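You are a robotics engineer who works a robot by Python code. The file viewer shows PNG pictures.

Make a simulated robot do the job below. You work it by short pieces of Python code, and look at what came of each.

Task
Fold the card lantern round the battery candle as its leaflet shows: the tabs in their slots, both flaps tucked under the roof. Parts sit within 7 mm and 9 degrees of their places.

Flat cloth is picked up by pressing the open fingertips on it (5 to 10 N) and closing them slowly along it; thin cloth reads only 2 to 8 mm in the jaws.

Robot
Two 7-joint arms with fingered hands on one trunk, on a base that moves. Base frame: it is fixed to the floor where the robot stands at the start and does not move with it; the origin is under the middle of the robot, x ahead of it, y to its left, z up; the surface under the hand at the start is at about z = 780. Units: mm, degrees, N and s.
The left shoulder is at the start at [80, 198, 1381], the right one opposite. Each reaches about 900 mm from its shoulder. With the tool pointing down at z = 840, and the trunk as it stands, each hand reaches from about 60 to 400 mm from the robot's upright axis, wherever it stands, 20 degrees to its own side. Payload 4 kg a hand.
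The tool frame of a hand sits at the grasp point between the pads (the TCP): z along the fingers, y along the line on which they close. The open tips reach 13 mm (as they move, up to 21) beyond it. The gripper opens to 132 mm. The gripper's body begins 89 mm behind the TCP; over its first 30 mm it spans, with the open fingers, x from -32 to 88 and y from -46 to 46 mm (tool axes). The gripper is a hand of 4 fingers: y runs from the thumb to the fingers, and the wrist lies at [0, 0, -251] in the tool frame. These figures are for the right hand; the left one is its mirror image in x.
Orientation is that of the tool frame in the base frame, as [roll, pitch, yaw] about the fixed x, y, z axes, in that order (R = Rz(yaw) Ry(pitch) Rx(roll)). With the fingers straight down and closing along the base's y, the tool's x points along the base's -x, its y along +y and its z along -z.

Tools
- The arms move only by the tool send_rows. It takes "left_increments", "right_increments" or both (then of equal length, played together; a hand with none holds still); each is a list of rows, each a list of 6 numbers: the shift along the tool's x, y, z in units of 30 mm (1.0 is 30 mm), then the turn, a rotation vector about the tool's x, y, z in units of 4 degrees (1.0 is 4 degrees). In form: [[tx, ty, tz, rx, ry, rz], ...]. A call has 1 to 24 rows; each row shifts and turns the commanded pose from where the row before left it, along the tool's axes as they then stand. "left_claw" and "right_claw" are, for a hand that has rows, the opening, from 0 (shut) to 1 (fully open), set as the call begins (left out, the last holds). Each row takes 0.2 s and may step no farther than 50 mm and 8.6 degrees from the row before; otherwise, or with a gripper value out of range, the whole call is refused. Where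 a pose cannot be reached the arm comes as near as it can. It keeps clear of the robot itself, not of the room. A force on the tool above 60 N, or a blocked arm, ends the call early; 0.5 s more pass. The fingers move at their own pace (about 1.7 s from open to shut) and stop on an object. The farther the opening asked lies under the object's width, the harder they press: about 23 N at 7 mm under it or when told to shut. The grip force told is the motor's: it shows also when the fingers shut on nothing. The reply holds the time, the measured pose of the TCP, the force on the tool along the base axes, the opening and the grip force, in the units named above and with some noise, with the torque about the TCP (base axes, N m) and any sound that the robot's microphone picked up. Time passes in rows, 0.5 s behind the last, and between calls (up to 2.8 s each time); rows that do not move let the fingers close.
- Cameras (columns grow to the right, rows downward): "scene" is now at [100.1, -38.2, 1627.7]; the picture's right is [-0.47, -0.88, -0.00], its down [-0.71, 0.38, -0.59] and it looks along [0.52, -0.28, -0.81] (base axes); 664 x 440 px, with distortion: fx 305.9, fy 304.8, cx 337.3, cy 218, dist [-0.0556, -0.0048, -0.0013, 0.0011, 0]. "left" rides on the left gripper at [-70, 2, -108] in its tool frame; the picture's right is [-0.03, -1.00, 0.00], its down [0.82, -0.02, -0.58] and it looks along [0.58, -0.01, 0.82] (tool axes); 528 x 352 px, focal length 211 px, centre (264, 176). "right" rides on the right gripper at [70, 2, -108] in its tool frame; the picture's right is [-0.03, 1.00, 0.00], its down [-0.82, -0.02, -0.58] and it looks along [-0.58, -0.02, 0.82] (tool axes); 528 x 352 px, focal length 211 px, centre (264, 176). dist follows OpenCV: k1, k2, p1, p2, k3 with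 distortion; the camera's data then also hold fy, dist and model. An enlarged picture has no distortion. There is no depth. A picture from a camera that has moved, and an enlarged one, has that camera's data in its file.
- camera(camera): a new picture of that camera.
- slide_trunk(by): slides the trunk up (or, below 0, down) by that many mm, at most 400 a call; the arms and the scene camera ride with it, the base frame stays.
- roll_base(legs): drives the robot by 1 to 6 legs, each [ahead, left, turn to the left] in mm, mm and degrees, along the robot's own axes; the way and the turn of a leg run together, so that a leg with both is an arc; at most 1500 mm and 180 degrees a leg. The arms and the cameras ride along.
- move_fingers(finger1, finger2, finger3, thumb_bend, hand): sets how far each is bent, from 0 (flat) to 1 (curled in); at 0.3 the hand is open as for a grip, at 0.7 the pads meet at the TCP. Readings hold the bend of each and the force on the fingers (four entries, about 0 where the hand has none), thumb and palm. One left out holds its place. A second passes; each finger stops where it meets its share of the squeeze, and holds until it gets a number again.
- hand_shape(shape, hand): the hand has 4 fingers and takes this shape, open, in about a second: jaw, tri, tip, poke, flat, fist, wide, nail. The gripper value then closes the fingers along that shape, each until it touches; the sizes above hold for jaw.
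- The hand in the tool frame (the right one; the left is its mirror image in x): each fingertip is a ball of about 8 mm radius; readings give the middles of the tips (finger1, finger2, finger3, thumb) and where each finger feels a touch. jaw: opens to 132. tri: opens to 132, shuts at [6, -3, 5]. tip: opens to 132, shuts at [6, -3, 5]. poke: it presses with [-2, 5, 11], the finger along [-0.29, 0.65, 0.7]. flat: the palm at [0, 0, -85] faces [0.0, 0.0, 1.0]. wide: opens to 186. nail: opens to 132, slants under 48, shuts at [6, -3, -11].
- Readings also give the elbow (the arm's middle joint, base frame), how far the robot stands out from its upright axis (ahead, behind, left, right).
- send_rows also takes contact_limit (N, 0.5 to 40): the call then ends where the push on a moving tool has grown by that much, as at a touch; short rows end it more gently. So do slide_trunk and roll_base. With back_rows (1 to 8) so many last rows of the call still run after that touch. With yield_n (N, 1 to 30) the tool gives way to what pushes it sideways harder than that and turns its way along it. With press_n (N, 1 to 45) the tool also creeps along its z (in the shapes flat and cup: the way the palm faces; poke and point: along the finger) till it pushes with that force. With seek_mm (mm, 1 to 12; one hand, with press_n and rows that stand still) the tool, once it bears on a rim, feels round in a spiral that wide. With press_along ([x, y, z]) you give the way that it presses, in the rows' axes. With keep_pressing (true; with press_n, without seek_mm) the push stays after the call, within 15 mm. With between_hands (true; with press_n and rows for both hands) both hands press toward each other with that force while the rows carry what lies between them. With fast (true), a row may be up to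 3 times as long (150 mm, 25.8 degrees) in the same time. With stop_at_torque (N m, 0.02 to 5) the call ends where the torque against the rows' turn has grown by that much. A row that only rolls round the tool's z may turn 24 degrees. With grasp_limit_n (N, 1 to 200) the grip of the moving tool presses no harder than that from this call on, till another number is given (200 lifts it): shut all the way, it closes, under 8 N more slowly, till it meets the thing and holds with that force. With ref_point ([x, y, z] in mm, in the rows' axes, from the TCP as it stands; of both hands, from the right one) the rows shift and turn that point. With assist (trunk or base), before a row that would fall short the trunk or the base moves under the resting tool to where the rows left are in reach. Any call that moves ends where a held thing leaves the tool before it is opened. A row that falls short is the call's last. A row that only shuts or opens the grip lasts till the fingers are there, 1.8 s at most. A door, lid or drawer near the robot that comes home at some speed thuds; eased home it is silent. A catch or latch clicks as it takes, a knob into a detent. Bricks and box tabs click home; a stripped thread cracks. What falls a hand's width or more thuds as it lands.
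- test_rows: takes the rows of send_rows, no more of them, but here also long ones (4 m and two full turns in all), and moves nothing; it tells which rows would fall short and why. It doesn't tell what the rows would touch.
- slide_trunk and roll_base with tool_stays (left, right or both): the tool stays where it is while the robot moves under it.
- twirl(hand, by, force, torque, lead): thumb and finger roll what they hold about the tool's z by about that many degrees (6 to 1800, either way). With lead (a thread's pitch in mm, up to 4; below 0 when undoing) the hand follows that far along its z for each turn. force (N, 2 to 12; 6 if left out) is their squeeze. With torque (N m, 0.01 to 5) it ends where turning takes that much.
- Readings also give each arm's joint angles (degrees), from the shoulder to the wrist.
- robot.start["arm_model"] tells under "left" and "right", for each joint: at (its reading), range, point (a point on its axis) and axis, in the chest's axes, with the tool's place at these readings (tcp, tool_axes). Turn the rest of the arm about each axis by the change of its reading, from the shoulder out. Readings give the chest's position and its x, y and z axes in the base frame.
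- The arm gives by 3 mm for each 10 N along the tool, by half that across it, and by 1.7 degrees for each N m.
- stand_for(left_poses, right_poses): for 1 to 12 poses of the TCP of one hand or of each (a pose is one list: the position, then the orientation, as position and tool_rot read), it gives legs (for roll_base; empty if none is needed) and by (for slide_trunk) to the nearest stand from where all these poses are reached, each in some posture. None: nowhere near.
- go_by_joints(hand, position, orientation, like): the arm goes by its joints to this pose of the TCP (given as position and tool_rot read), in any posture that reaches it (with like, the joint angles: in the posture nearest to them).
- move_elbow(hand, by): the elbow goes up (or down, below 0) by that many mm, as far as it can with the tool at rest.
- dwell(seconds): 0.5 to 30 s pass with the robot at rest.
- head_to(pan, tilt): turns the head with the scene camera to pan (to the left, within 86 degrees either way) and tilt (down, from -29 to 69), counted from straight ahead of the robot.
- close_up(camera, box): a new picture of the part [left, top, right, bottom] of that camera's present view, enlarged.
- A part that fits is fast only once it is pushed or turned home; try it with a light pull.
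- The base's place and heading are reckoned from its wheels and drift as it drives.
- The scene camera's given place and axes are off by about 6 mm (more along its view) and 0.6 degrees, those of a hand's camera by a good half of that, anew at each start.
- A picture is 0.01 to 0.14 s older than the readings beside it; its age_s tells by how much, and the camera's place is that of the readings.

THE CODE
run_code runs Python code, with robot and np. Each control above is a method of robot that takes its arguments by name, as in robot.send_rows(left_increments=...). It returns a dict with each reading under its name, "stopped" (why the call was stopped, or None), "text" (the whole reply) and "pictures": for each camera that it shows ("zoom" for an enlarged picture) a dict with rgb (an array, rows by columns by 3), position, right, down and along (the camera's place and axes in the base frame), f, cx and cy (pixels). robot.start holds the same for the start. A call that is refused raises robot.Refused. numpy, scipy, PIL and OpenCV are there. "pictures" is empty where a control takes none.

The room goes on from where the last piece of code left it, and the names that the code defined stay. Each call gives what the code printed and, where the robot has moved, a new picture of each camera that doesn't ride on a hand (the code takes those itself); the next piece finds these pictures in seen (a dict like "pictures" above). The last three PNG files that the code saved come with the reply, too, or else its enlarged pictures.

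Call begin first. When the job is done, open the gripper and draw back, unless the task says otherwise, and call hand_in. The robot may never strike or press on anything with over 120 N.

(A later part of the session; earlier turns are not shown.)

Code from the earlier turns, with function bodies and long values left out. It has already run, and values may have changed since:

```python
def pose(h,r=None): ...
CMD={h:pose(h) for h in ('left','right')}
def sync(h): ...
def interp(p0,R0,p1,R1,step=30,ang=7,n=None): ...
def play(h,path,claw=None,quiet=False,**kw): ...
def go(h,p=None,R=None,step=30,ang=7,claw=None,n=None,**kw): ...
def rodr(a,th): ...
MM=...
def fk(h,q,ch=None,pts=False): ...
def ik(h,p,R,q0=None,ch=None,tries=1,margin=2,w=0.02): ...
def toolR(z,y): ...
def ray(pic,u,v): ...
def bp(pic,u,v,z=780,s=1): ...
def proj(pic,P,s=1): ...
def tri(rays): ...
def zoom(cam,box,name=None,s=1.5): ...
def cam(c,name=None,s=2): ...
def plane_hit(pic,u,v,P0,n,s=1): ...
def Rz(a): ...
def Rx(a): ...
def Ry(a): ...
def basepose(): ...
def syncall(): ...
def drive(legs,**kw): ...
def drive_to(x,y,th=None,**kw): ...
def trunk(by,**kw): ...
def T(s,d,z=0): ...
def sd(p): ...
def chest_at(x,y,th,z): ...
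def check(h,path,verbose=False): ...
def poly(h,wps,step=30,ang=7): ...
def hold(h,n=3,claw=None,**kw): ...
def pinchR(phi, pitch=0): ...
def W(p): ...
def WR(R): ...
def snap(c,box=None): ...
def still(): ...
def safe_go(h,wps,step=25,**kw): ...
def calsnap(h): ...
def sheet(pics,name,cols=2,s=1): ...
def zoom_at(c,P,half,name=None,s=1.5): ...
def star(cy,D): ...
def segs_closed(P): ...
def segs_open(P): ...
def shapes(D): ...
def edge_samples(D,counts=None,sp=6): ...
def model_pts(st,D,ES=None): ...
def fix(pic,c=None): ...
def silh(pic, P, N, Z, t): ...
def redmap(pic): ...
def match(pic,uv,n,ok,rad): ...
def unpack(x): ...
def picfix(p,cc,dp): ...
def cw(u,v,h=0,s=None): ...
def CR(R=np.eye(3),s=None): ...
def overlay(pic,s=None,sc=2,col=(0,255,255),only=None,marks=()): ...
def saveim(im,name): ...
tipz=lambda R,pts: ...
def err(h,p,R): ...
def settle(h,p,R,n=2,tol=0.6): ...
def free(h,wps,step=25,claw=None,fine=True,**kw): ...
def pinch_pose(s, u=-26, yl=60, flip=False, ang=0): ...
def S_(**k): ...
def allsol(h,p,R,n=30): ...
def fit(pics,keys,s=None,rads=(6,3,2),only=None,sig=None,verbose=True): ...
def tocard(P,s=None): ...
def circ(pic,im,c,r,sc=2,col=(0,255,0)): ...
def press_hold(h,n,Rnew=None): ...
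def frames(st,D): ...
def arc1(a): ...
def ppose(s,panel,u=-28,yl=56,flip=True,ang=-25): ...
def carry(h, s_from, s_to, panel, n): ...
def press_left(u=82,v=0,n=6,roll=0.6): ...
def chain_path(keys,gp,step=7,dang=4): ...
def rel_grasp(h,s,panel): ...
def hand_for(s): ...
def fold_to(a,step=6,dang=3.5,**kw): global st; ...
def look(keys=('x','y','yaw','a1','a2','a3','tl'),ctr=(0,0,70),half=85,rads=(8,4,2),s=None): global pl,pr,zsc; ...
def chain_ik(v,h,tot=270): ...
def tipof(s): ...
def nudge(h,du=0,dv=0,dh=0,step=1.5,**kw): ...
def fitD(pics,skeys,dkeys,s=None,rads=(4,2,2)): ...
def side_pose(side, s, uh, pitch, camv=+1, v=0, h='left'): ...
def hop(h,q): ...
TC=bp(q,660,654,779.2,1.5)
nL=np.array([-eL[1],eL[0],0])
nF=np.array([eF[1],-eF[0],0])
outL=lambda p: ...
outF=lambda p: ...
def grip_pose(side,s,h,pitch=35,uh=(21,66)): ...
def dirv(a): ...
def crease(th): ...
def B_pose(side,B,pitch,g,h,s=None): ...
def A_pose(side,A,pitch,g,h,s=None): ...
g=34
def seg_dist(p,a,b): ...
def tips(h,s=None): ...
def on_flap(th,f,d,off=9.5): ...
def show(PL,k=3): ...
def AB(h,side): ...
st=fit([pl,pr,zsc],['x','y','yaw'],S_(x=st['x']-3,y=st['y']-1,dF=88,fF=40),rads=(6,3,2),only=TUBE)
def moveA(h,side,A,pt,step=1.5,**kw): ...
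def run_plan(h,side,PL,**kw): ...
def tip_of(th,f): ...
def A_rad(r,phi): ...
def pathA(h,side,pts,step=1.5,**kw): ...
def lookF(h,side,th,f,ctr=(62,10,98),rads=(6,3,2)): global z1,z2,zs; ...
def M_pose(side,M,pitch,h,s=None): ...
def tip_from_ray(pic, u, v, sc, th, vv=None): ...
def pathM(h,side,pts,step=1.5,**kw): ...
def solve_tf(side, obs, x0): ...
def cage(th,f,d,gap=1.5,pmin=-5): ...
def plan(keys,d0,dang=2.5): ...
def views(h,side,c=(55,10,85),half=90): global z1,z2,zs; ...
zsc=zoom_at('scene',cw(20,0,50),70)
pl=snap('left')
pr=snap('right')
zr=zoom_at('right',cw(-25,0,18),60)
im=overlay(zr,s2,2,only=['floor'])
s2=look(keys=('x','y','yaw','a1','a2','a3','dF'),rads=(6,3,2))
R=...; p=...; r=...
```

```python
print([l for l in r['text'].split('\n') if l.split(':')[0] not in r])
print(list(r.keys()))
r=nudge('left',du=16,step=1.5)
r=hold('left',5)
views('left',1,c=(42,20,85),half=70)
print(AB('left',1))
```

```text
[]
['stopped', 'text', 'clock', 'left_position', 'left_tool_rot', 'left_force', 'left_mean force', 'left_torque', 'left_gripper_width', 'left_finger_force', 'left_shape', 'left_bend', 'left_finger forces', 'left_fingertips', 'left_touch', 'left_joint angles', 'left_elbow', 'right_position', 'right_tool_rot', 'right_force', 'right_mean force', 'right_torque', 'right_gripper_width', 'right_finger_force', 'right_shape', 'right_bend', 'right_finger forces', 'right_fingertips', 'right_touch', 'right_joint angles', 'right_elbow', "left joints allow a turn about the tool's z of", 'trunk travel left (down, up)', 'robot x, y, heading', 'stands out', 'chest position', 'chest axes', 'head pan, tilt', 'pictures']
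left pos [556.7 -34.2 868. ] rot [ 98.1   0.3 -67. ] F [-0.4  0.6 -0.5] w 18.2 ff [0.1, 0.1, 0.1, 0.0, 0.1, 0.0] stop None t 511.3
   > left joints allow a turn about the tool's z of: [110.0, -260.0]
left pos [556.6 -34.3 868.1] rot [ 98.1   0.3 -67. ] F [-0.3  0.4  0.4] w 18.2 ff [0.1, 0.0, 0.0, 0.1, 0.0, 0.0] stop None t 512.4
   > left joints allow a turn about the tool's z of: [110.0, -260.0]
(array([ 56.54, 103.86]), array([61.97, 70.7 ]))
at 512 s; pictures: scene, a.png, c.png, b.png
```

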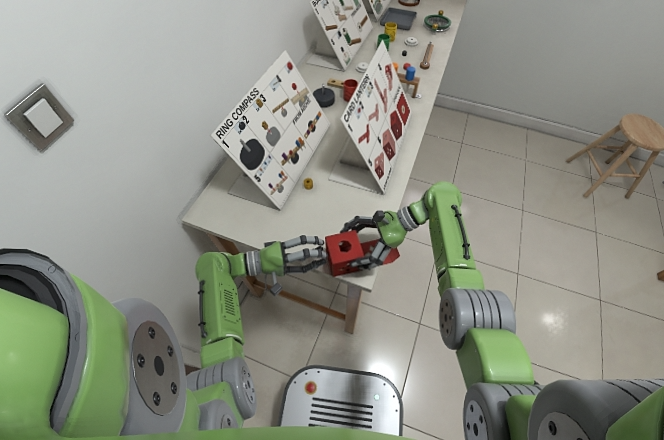

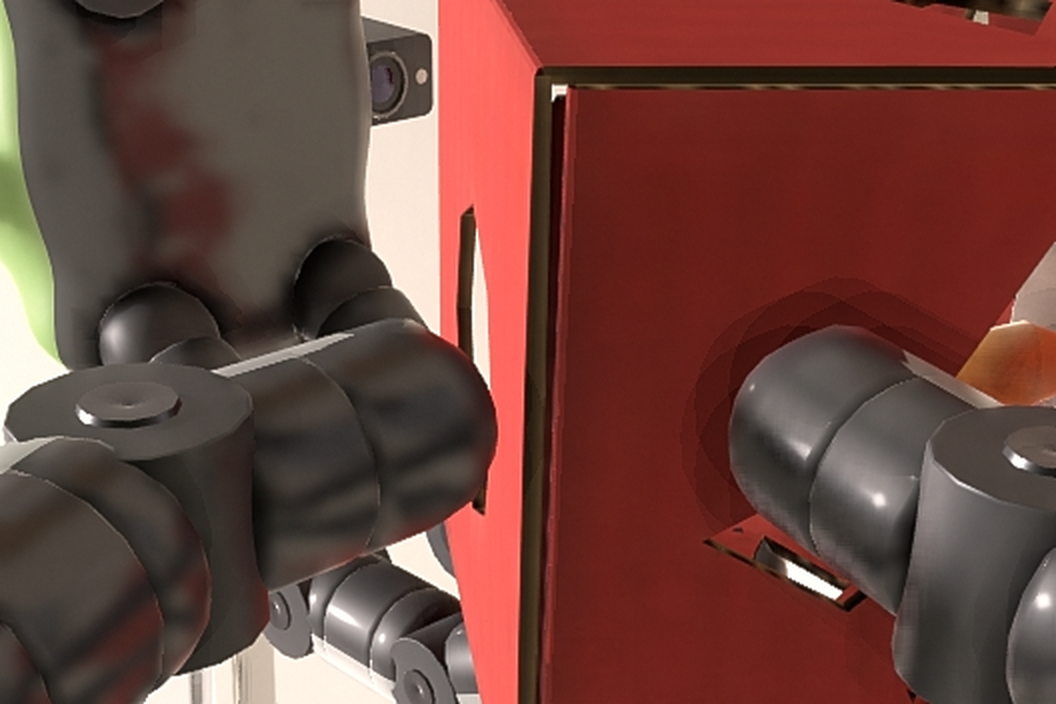

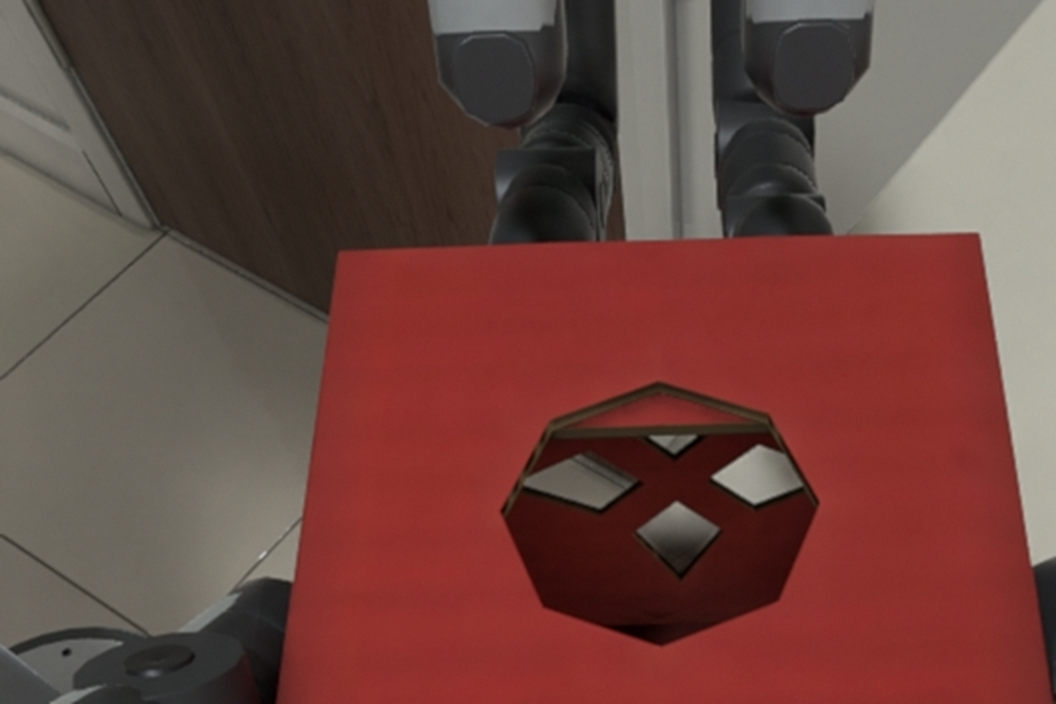

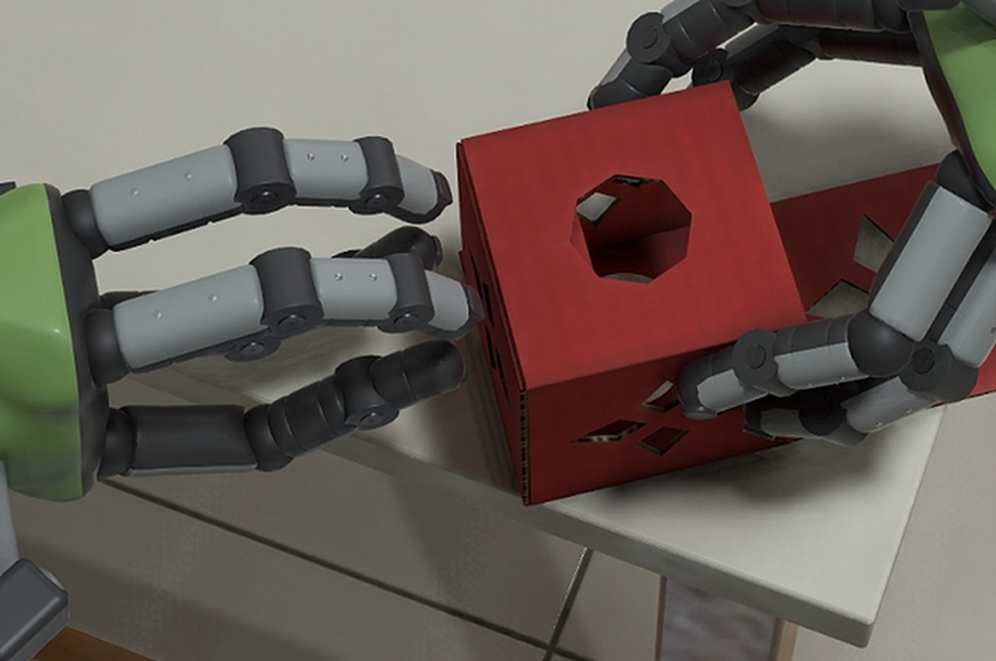

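```python
s2=look(keys=('x','y','yaw','dF'),rads=(6,3,2))
for k in ('x','y','yaw'): st[k]=s2[k]
st['dF']=90; st['fF']=90
print(nF,nL,MM['right']['rng'],MM['left']['rng'])
def target(dF,dL,yaw):
    p=np.array(TC)[:2]-dF*np.array(nF)[:2]-dL*np.array(nL)[:2]; return S_(x=p[0],y=p[1],yaw=yaw)
def door_poses(s,h='right',side=-1):
    L=[B_pose(side,(178,60),40,56,h,s),B_pose(side,(178,-15),40,56,h,s),B_pose(side,(147,-15),38,56,h,s)]
    L+=[B_pose(side,on_flap(th,0,18-11*th/88),38,56,h,s) for th in (20,40,60,86)]
    L+=[M_pose(side,A_rad(125,66),78,h,s),M_pose(side,A_rad(88,66),84,h,s)]
    PL=plan([(54,76),(64,80),(66,95),(67,112),(73,113),(77.5,112)],17)
    L+=[A_pose(side,p['A'],p['pt'],34,h,s) for p in PL[::8]]+[A_pose(side,(50.9,92.4),30.5,34,h,s),B_pose(side,(50,70),8,34,h,s)]
    return L
for yaw in (5,-5,-11.5):
    s=target(112,90,yaw); print('yaw',yaw,s['x'],s['y'],[round(outF(cw(-148,v,0,s))) for v in (18,-18)])
    p,R=pose('right'); gp=grip_pose(-1,s,'right'); dp=door_poses(s)
    path=interp(p,R,*gp,30,10,None)+interp(*gp,*dp[0],30,10,None)
    w,qs=check('right',path+dp); qs=np.array(qs); print(' right worst',round(w,1),qs.min(0).round(),qs.max(0).round())
    p,R=pose('left'); gp=grip_pose(1,s,'left'); w,qs=check('left',interp(p,R,*gp,30,10,None)); print(' left worst',round(w,1),qs[-1].round(), fk('left',qs[-1],None,True)[2][[3,5]].round())
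```

```text
fit {'x': 496.4, 'y': -59.8, 'yaw': 23.4, 'dF': 89.8} n [{'wall': 3, 'roof': 9, 'front': 4, 'doorF': 4, 'flapF': 3, 'doorN': 14}, {'floor': 3, 'wall': 5, 'roof': 10, 'front': 5, 'doorF': 14, 'flapF': 2, 'doorN': 42}, {'floor': 3, 'wall': 4, 'roof': 12, 'front': 20, 'doorF': 16, 'flapF': 2, 'doorN': 17, 'flapN': 8}] rms 0.94
[-0.98  0.2   0.  ] [0.21 0.98 0.  ] [[-107.  107.]
 [ -66.  124.]
 [ -26.   95.]
 [   2.  147.]
 [-164.  164.]
 [-164.  164.]
 [-172.  172.]] [[-107.  107.]
 [ -66.  124.]
 [ -26.   95.]
 [   2.  147.]
 [-164.  164.]
 [-164.  164.]
 [-172.  172.]]
yaw 5 500.8620470786563 -97.41639625977488 [36, 26]
 right worst 0.0 [ -18.   -4.   13.   33.   54. -138.  -72.] [  15.   20.   51.   64.  120. -106.   27.]
 left worst 0.0 [  11.  -11.   53.   41.   91. -112.   27.] [[ 667.  214. 1065.]
 [ 731.  -77.  993.]]
yaw -5 500.8620470786563 -97.41639625977488 [38, 34]
 right worst 0.0 [ -19.  -14.   25.   37.   52. -134.  -72.] [ 17.   1.  57.  68. 117. -97.  30.]
 left worst 0.0 [  10.    0.   48.   32.   94. -121.   24.] [[ 673.  172. 1078.]
 [ 731. -118.  993.]]
yaw -11.5 500.8620470786563 -97.41639625977488 [37, 37]
 right worst 0.0 [ -20.  -21.   30.   37.   51. -131.  -74.] [ 18.  -1.  61.  73. 115. -89.  32.]
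 left worst 0.0 [   9.    8.   44.   26.   95. -125.   22.] [[ 676.  144. 1090.]
 [ 727. -144.  993.]]
at 512 s; pictures: a.png, b.png, c.png
```

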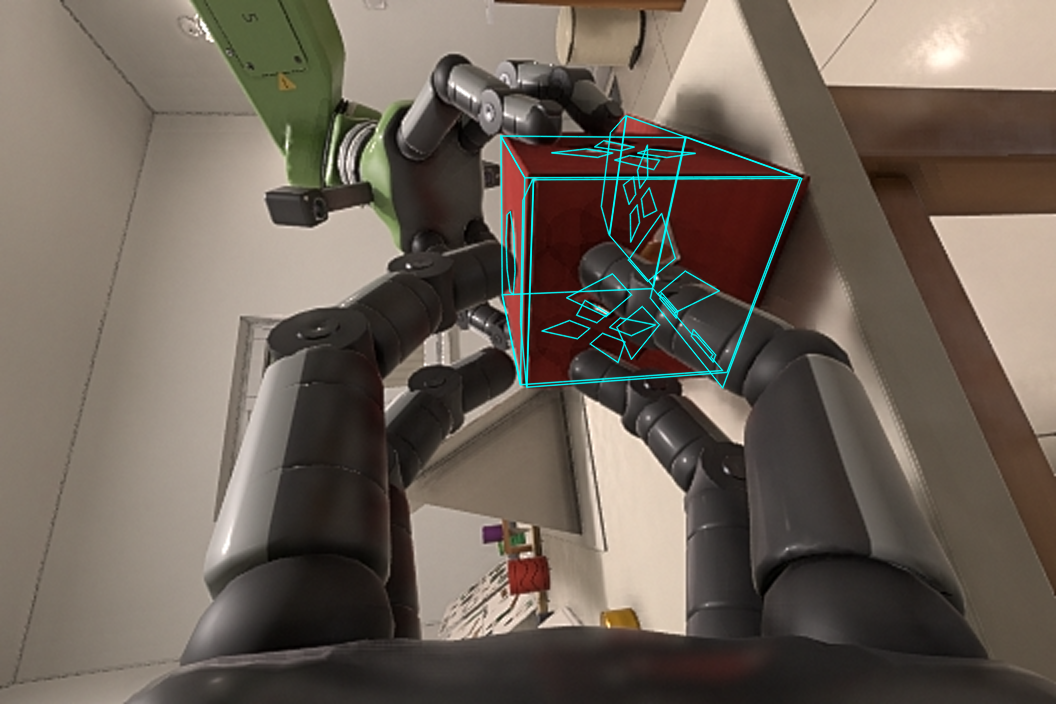

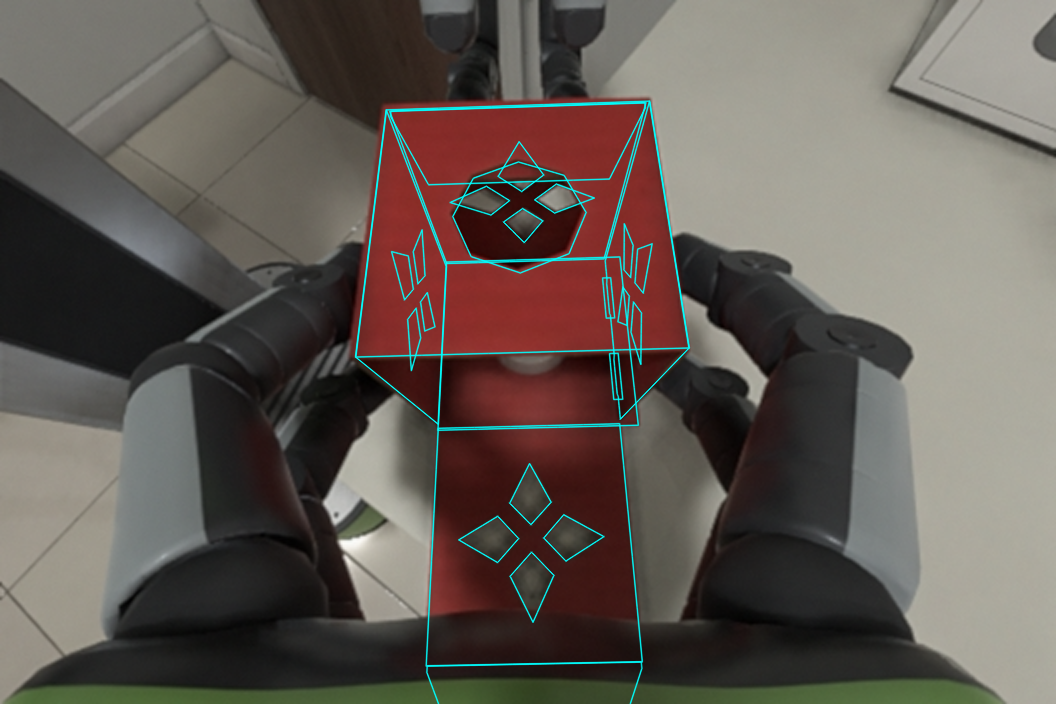

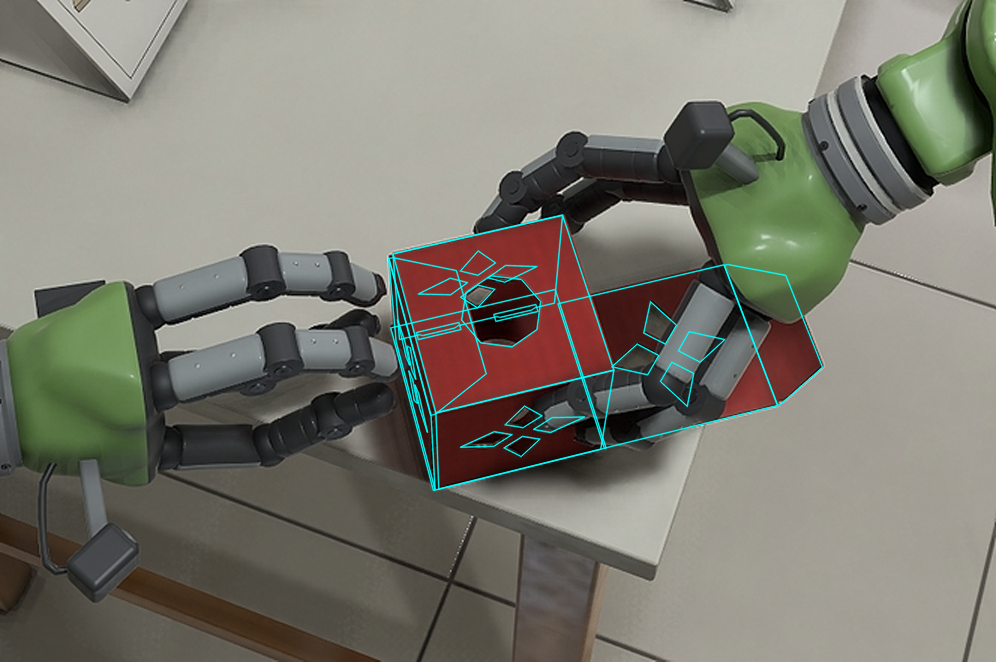

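```python
sT=target(115,85,0); print(sT)
p,R=grip_pose(1,sT,'left'); pre=(p-R[:,2]*100,R)
w1=side_pose(1,st,(125,105),12,1,h='left')
sync('left'); path=poly('left',[w1,pre],step=15,ang=6); w,qs=check('left',path); print(w,len(path),[fk('left',q,None,True)[2][5].round() for q in qs[::5]])
r=play('left',path,contact_limit=6)
print(tips('left'))
```

```text
{'x': np.float64(504.8567459028488), 'y': np.float64(-93.12857477598102), 'z': 780.0, 'yaw': 0, 'a1': 90, 'a2': 90, 'a3': 90, 'dF': 90, 'fF': 90, 'dN': 0, 'fN': 0, 'tl': 0}
0.0017327631659642105 20 [array([797.,  68., 910.]), array([839.,  82., 949.]), array([ 829.,   35., 1000.]), array([ 821.,  -32., 1037.])]
left pos [610.8 -94.4 905.1] rot [-179.9   54.9   -0.1] F [-0.4 -0.1 -0.3] w 18.2 ff [0.0, 0.1, 0.0, 0.0, 0.1, 0.1] stop None t 519.0
   > left joints allow a turn about the tool's z of: [230.0, -150.0]
[[ 71.53 -86.08 136.24]
 [ 89.72 -95.28 107.28]
 [103.96 -63.97 107.93]
 [ 84.18 -55.82 138.01]]
at 519 s; pictures: scene
```

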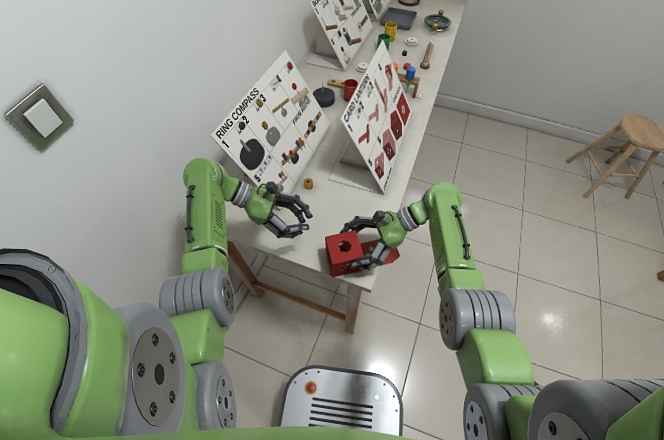

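```python
sync('right'); sT['z']=st['z']+0.8
path=carry('right',st,sT,'floor',24)
r=play('right',path,contact_limit=6)
r=hold('right',3)
sT['z']=780; st.update(sT)
s2=look(keys=('x','y','z','yaw'),rads=(8,4,2))
print(tips('right',s2))
```

```text
right pos [479.  -91.4 848.1] rot [179.6 -54.7   0. ] F [ 0.4 -0.4 -0.7] w 78.4 ff [4.2, 4.9, 5.7, 0.0, 3.6, 0.1] stop None t 524.1
   > right joints allow a turn about the tool's z of: [160.0, -210.0]
right pos [478.9 -91.5 848.1] rot [179.6 -54.7   0. ] F [ 0.8  0.8 -0.8] w 78.4 ff [4.3, 4.9, 5.7, 0.0, 3.6, 0.0] stop None t 524.8
   > right joints allow a turn about the tool's z of: [160.0, -210.0]
fit {'x': 503.8, 'y': -91.8, 'z': 782.0, 'yaw': 0.3} n [{'wall': 4, 'roof': 16, 'front': 3, 'doorF': 12, 'flapF': 1, 'doorN': 18, 'flapN': 10}, {'floor': 1, 'wall': 1, 'roof': 18, 'front': 3, 'doorF': 11, 'flapF': 1, 'doorN': 24}, {'floor': 3, 'wall': 4, 'roof': 22, 'front': 22, 'doorF': 10, 'flapF': 2, 'doorN': 19, 'flapN': 12}] rms 0.94
[[-10.02 -44.73  78.03]
 [-32.26 -45.09  48.19]
 [-30.86  48.    48.08]
 [ -9.45  48.27  78.14]]
at 525 s; pictures: scene, a.png, b.png, c.png
```

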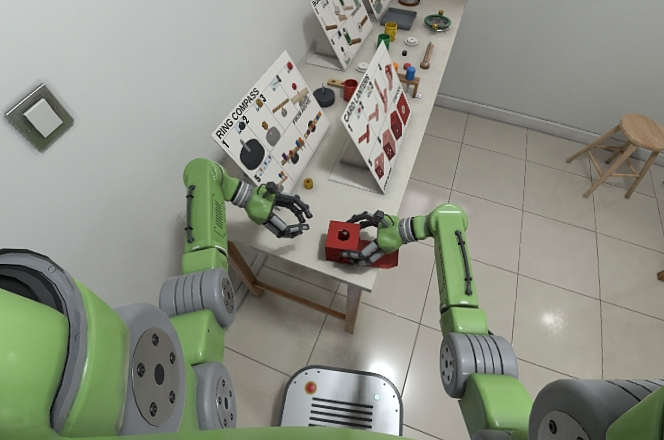

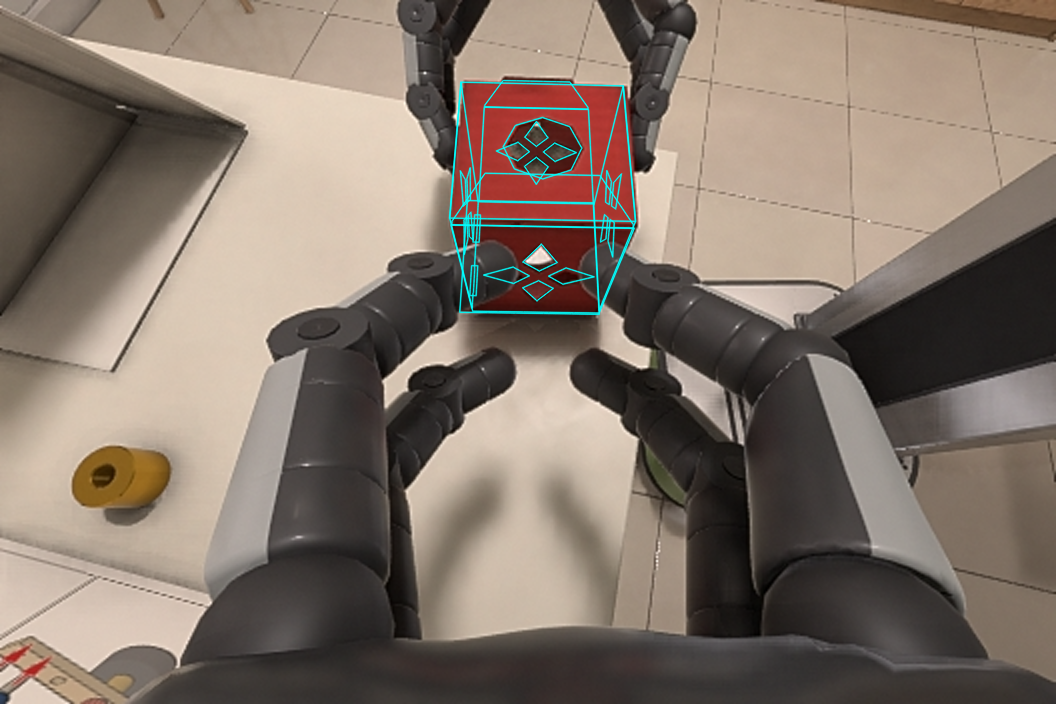

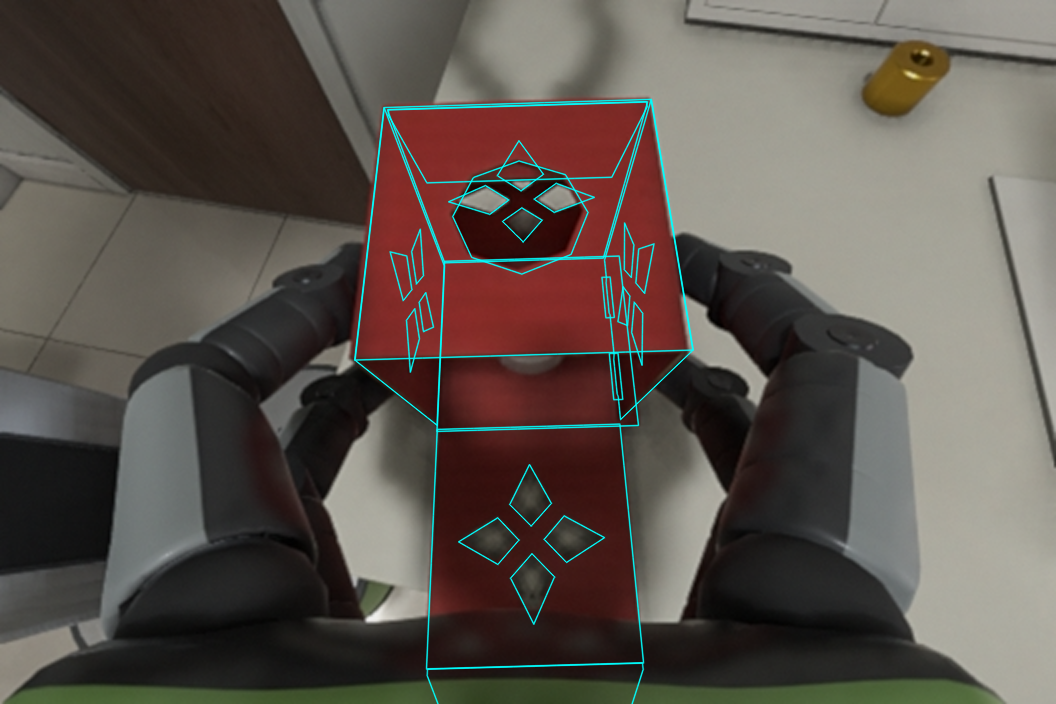

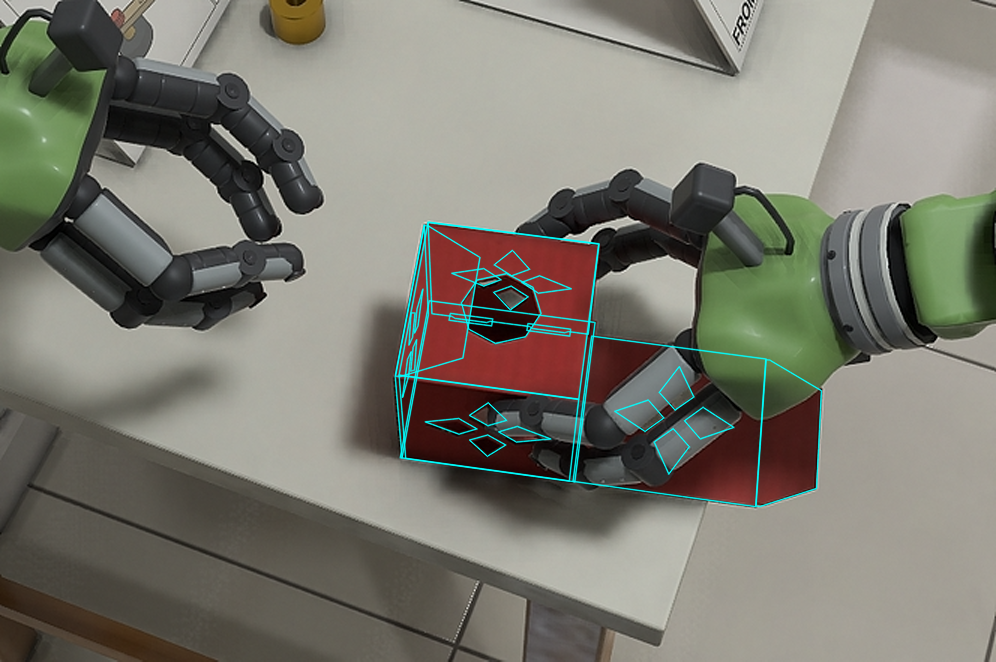

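```python
r=nudge('right',dh=-1.3,step=0.7,contact_limit=3); r=hold('right',3); print(r['right_mean force'])
r=hold('right',6,claw=0.8)
p,R=CMD['right']; r=go('right',p-R[:,2]*75,step=8,contact_limit=4)
r=hold('left',5,claw=0.8)
s2=look(keys=('x','y','z','yaw'),rads=(6,3,2))
zr=zoom_at('right',cw(-10,0,18,s2),60)
im=overlay(zr,s2,2,only=['floor']); 
for z in (780.8+1,798.6): circ(zr,im,cw(0,0,z-780,s=s2),19)
saveim(im,'a.png')
```

```text
right pos [481.1 -93.7 848.4] rot [179.5 -54.7   0.1] F [ 0.2 -0.3 -0.2] w 78.4 ff [4.4, 4.8, 5.6, 0.0, 3.5, 0.1] stop None t 525.4
   > right joints allow a turn about the tool's z of: [160.0, -210.0]
right pos [480.1 -94.1 848. ] rot [179.6 -54.8  -0.2] F [ 1.  -0.2  2.3] w 78.4 ff [4.5, 4.7, 5.7, 0.0, 3.5, 0.0] stop None t 526.3
   > right joints allow a turn about the tool's z of: [160.0, -210.0]
[0.21, -0.51, 0.62]
right pos [480.1 -93.8 847.7] rot [179.6 -54.7   0. ] F [0.2 0.  0.5] w 106.1 ff [0.1, 0.1, 0.1, 0.0, 0.1, 0.0] stop None t 528.8
   > right joints allow a turn about the tool's z of: [160.0, -210.0]
right pos [420.4 -93.6 889.7] rot [179.5 -54.8   0.1] F [-1.1 -0.3  0.2] w 106.1 ff [0.1, 0.1, 0.0, 0.0, 0.0, 0.0] stop None t 532.3
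   > right joints allow a turn about the tool's z of: [150.0, -220.0]
left pos [610.6 -94.3 905.2] rot [179.8  54.9  -0.2] F [0.6 0.1 1.4] w 105.3 ff [0.0, 0.0, 0.1, 0.1, 0.1, 0.0] stop None t 534.7
   > left joints allow a turn about the tool's z of: [230.0, -150.0]
fit {'x': 504.1, 'y': -93.0, 'z': 781.2, 'yaw': -0.0} n [{'floor': 7, 'wall': 14, 'roof': 17, 'front': 11, 'doorF': 29, 'flapF': 1, 'doorN': 20, 'flapN': 10}, {'floor': 6, 'wall': 17, 'roof': 25, 'front': 2, 'doorF': 19, 'flapF': 2, 'doorN': 52, 'flapN': 11}, {'floor': 3, 'wall': 4, 'roof': 25, 'front': 27, 'doorF': 13, 'flapF': 3, 'doorN': 37, 'flapN': 6}] rms 0.84
at 535 s; pictures: scene, b.png, c.png, a.png
```

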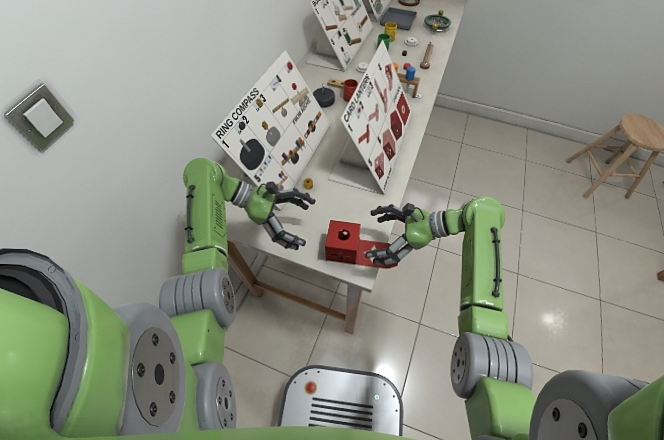

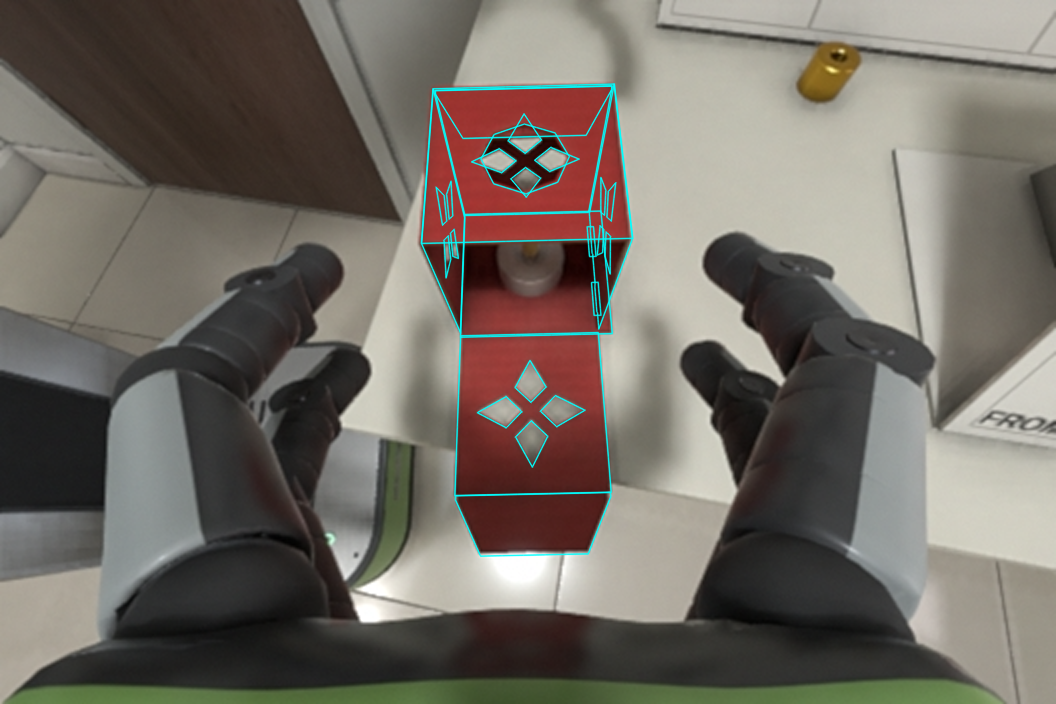

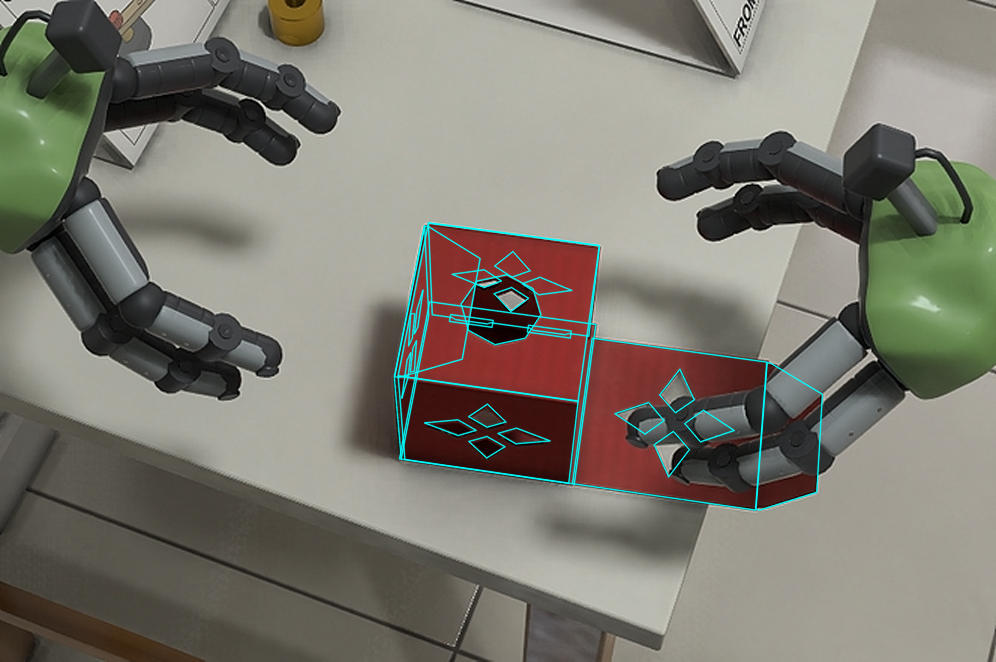

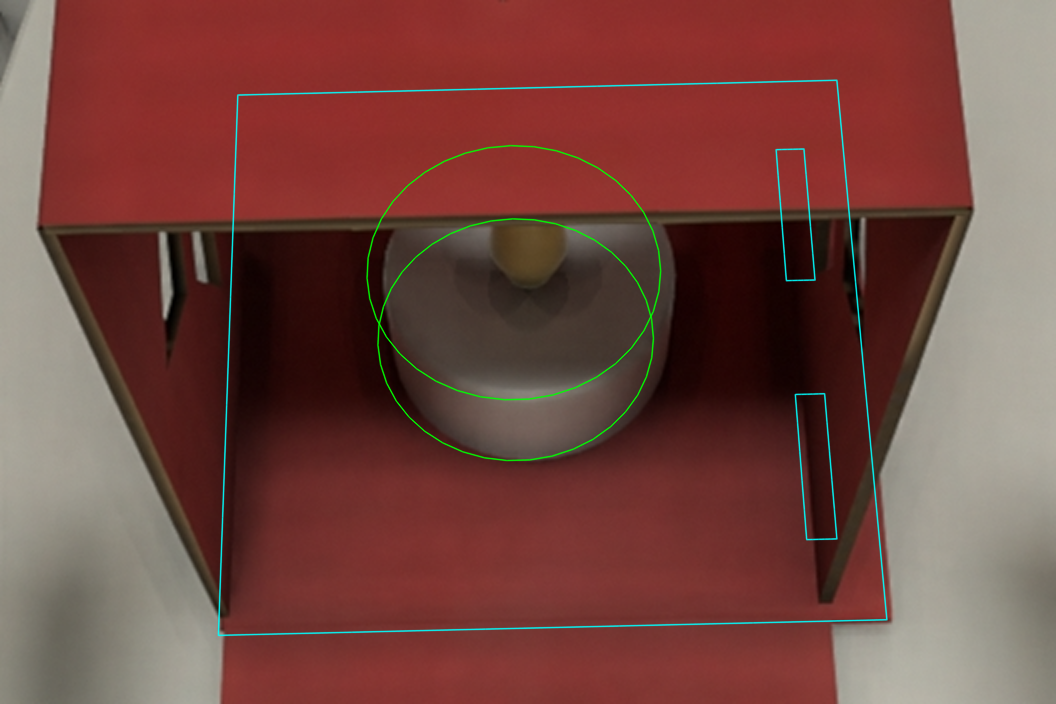

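```python
for k in ('x','y','yaw'): st[k]=s2[k]
st['z']=780.6
p,R=grip_pose(1,st,'left'); sync('left')
r=go('left',p-R[:,2]*25,R,step=12,contact_limit=3); r=go('left',p,R,step=5,contact_limit=3); settle('left',p,R)
print(tips('left'))
r=hold('left',6,claw=0.45,grasp_limit_n=7); r=hold('left',4)
print(r['left_finger forces'],r['left_mean force']); print(tips('left'))
h='right'; side=-1
sync(h); w0=B_pose(side,(165,70),40,56,h); path=poly(h,[(pose(h)[0]+[-25,0,10],None),w0],step=15,ang=7); print(check(h,path)[0])
r=play(h,path,claw=0.3); print(tips(h))
s2=look(keys=('x','y','z','yaw'),rads=(6,3,2))
```

```text
left pos [550.  -91.1 865.1] rot [179.9  54.9  -0.2] F [-0.2 -1.1  0.4] w 105.3 ff [0.1, 0.1, 0.0, 0.0, 0.0, 0.0] stop None t 538.1
   > left joints allow a turn about the tool's z of: [210.0, -160.0]
left pos [529.4 -93.5 851.6] rot [179.8  54.9  -0.2] F [-0.7  0.   0.4] w 105.3 ff [0.0, 0.0, 0.0, 0.1, 0.1, 0.0] stop None t 539.6
   > left joints allow a turn about the tool's z of: [210.0, -160.0]
left at [528.7 -92.4 849. ] err [ 0.46 -0.64  0.47] [ 0.06  0.2  -0.22]
[[  9.91 -59.81  80.3 ]
 [ 30.96 -59.46  50.98]
 [ 30.07  60.74  50.07]
 [  9.75  61.09  81.13]]
left pos [528.8 -92.4 849. ] rot [-180.    54.8    0.1] F [ 0.3 -0.4  0.5] w 77.7 ff [4.7, 5.1, 6.7, 0.0, 3.0, 0.0] stop None t 543.2
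   > left joints allow a turn about the tool's z of: [210.0, -160.0]
left pos [528.8 -92.4 849. ] rot [-180.    54.8    0.1] F [ 0.2  0.  -0.4] w 77.7 ff [4.7, 5.1, 6.7, 0.0, 3.0, 0.0] stop None t 544.1
   > left joints allow a turn about the tool's z of: [210.0, -160.0]
[4.7, 5.1, 6.7, 0.0, 3.0, 0.0] [-0.07, 0.13, 0.22]
[[ 10.24 -44.1   80.25]
 [ 30.72 -43.15  50.52]
 [ 30.96  49.75  50.73]
 [ 10.07  51.    81.03]]
0.0011198178573024198
right pos [354.1 -90.4 874.9] rot [129.5  -0.3  90. ] F [ 0.8 -0.4  0.1] w 39.4 ff [0.1, 0.0, 0.0, 0.0, 0.0, 0.0] stop None t 548.1
   > right joints allow a turn about the tool's z of: [240.0, -130.0]
[[-128.95   20.73  112.83]
 [-128.12  -15.37  112.36]
 [-163.35  -16.27   70.25]
 [-163.82   20.63   69.9 ]]
fit {'x': 504.2, 'y': -88.5, 'z': 779.9, 'yaw': 0.8} n [{'wall': 9, 'roof': 10, 'doorF': 8, 'doorN': 15, 'flapN': 11}, {'floor': 4, 'wall': 7, 'roof': 14, 'front': 8, 'doorF': 22, 'doorN': 50, 'flapN': 5}, {'floor': 3, 'wall': 1, 'roof': 22, 'front': 25, 'doorF': 6, 'flapF': 4, 'doorN': 52, 'flapN': 13}] rms 1.01
at 548 s; pictures: scene, a.png, b.png, c.png
```

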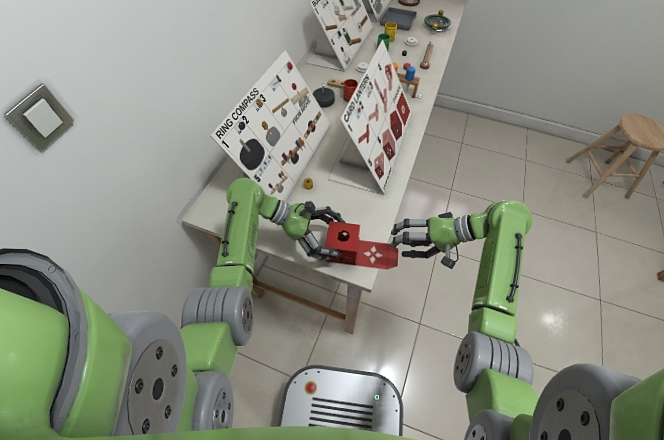

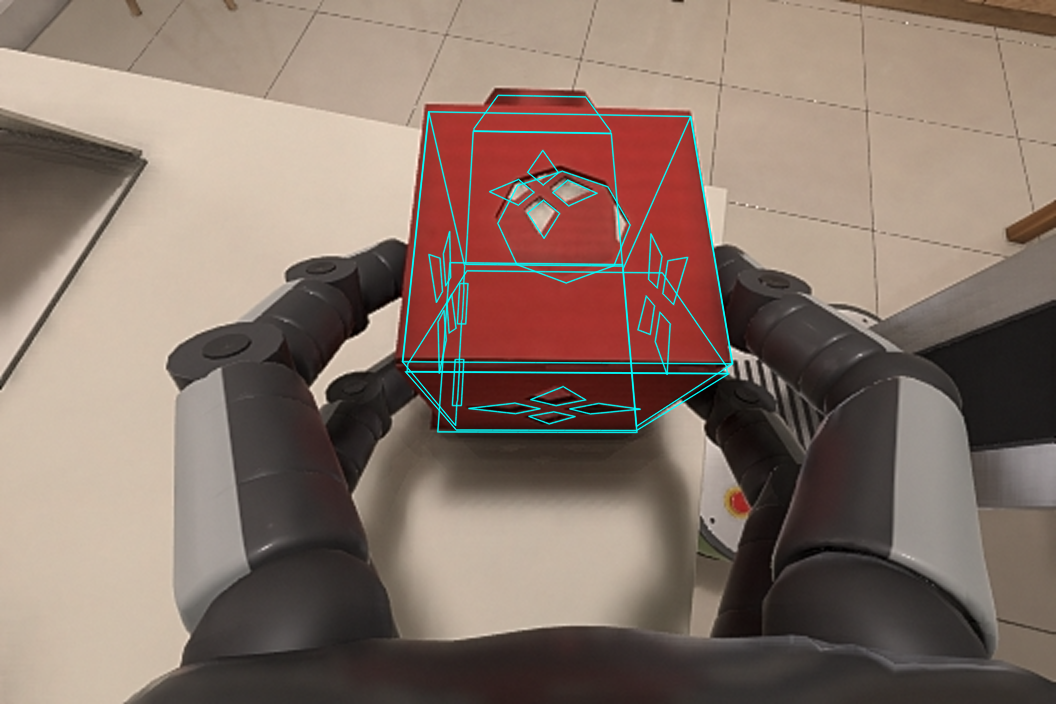

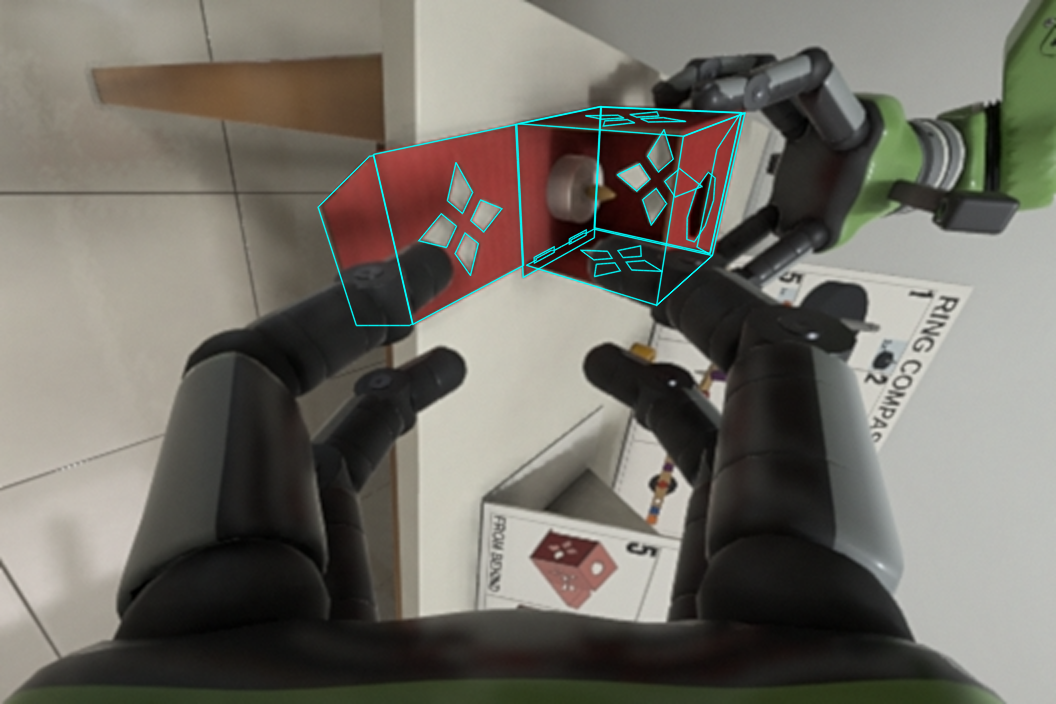

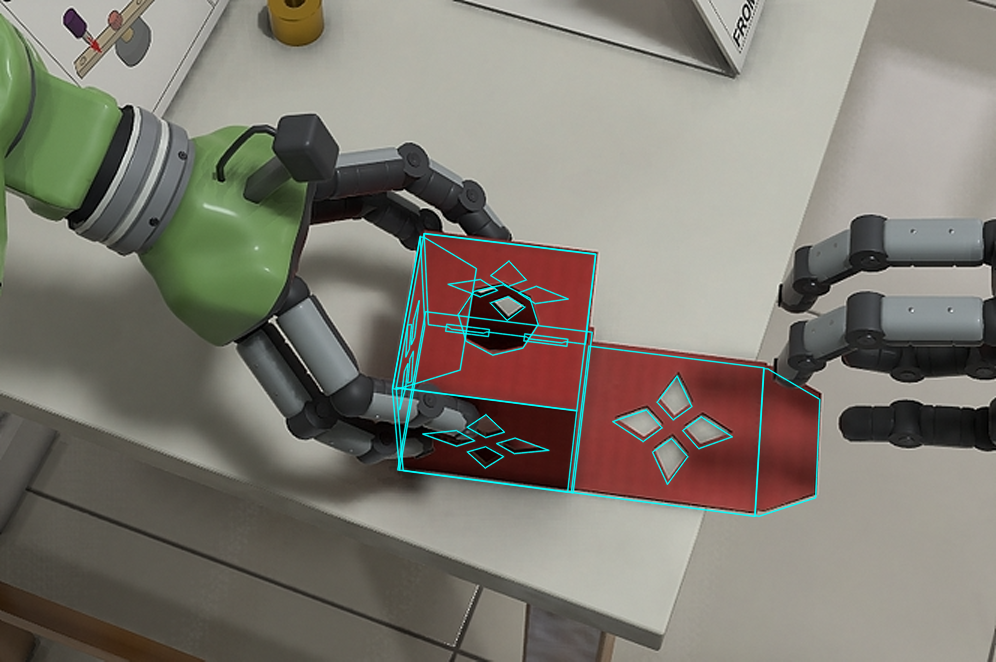

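```python
try:
    s3=fit([pl,pr,zsc],['x','y','z','yaw','rx','a1','a2','a3','dN'],dict(s2,rx=0.),rads=(4,3,2))
except Exception as e: print(e)
for k in ('x','y','yaw'): st[k]=s2[k]
st['z']=780.3
print([round(outF(cw(-147,v,0)),1) for v in (18,-18)])
sync(h); path=poly(h,[B_pose(side,(178,40),40,56,h),B_pose(side,(178,-15),40,56,h)],step=8,ang=5); r=play(h,path,contact_limit=3); print(tips(h))
settle(h,*B_pose(side,(178,-15),40,56,h))
views(h,side,c=(150,0,0),half=130)
```

```text
fit {'x': 504.2, 'y': -88.5, 'z': 779.0, 'yaw': 0.7, 'rx': 0.1, 'a1': 89.8, 'a2': 90.0, 'a3': 91.3, 'dN': 2.0} n [{'wall': 9, 'roof': 5, 'doorF': 9, 'doorN': 16, 'flapN': 12}, {'floor': 4, 'wall': 7, 'roof': 14, 'front': 8, 'doorF': 25, 'doorN': 50, 'flapN': 8}, {'floor': 3, 'wall': 1, 'roof': 23, 'front': 25, 'doorF': 6, 'flapF': 4, 'doorN': 52, 'flapN': 13}] rms 0.91
[35.0, 27.3]
right pos [338.5 -89.8 789.8] rot [130.3   0.2  90.4] F [ 0.1  0.8 -0.5] w 39.4 ff [0.1, 0.0, 0.0, 0.0, 0.1, 0.0] stop None t 552.1
   > right joints allow a turn about the tool's z of: [260.0, -110.0]
[[-144.33   19.22   27.58]
 [-143.78  -16.89   27.41]
 [-179.6   -17.88  -14.2 ]
 [-179.79   19.02  -14.86]]
right at [339.9 -92.1 790.6] err [ 0.52  1.32 -0.64] [ 0.   -0.2  -0.19]
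at 553 s; pictures: scene, a.png, c.png, b.png
```

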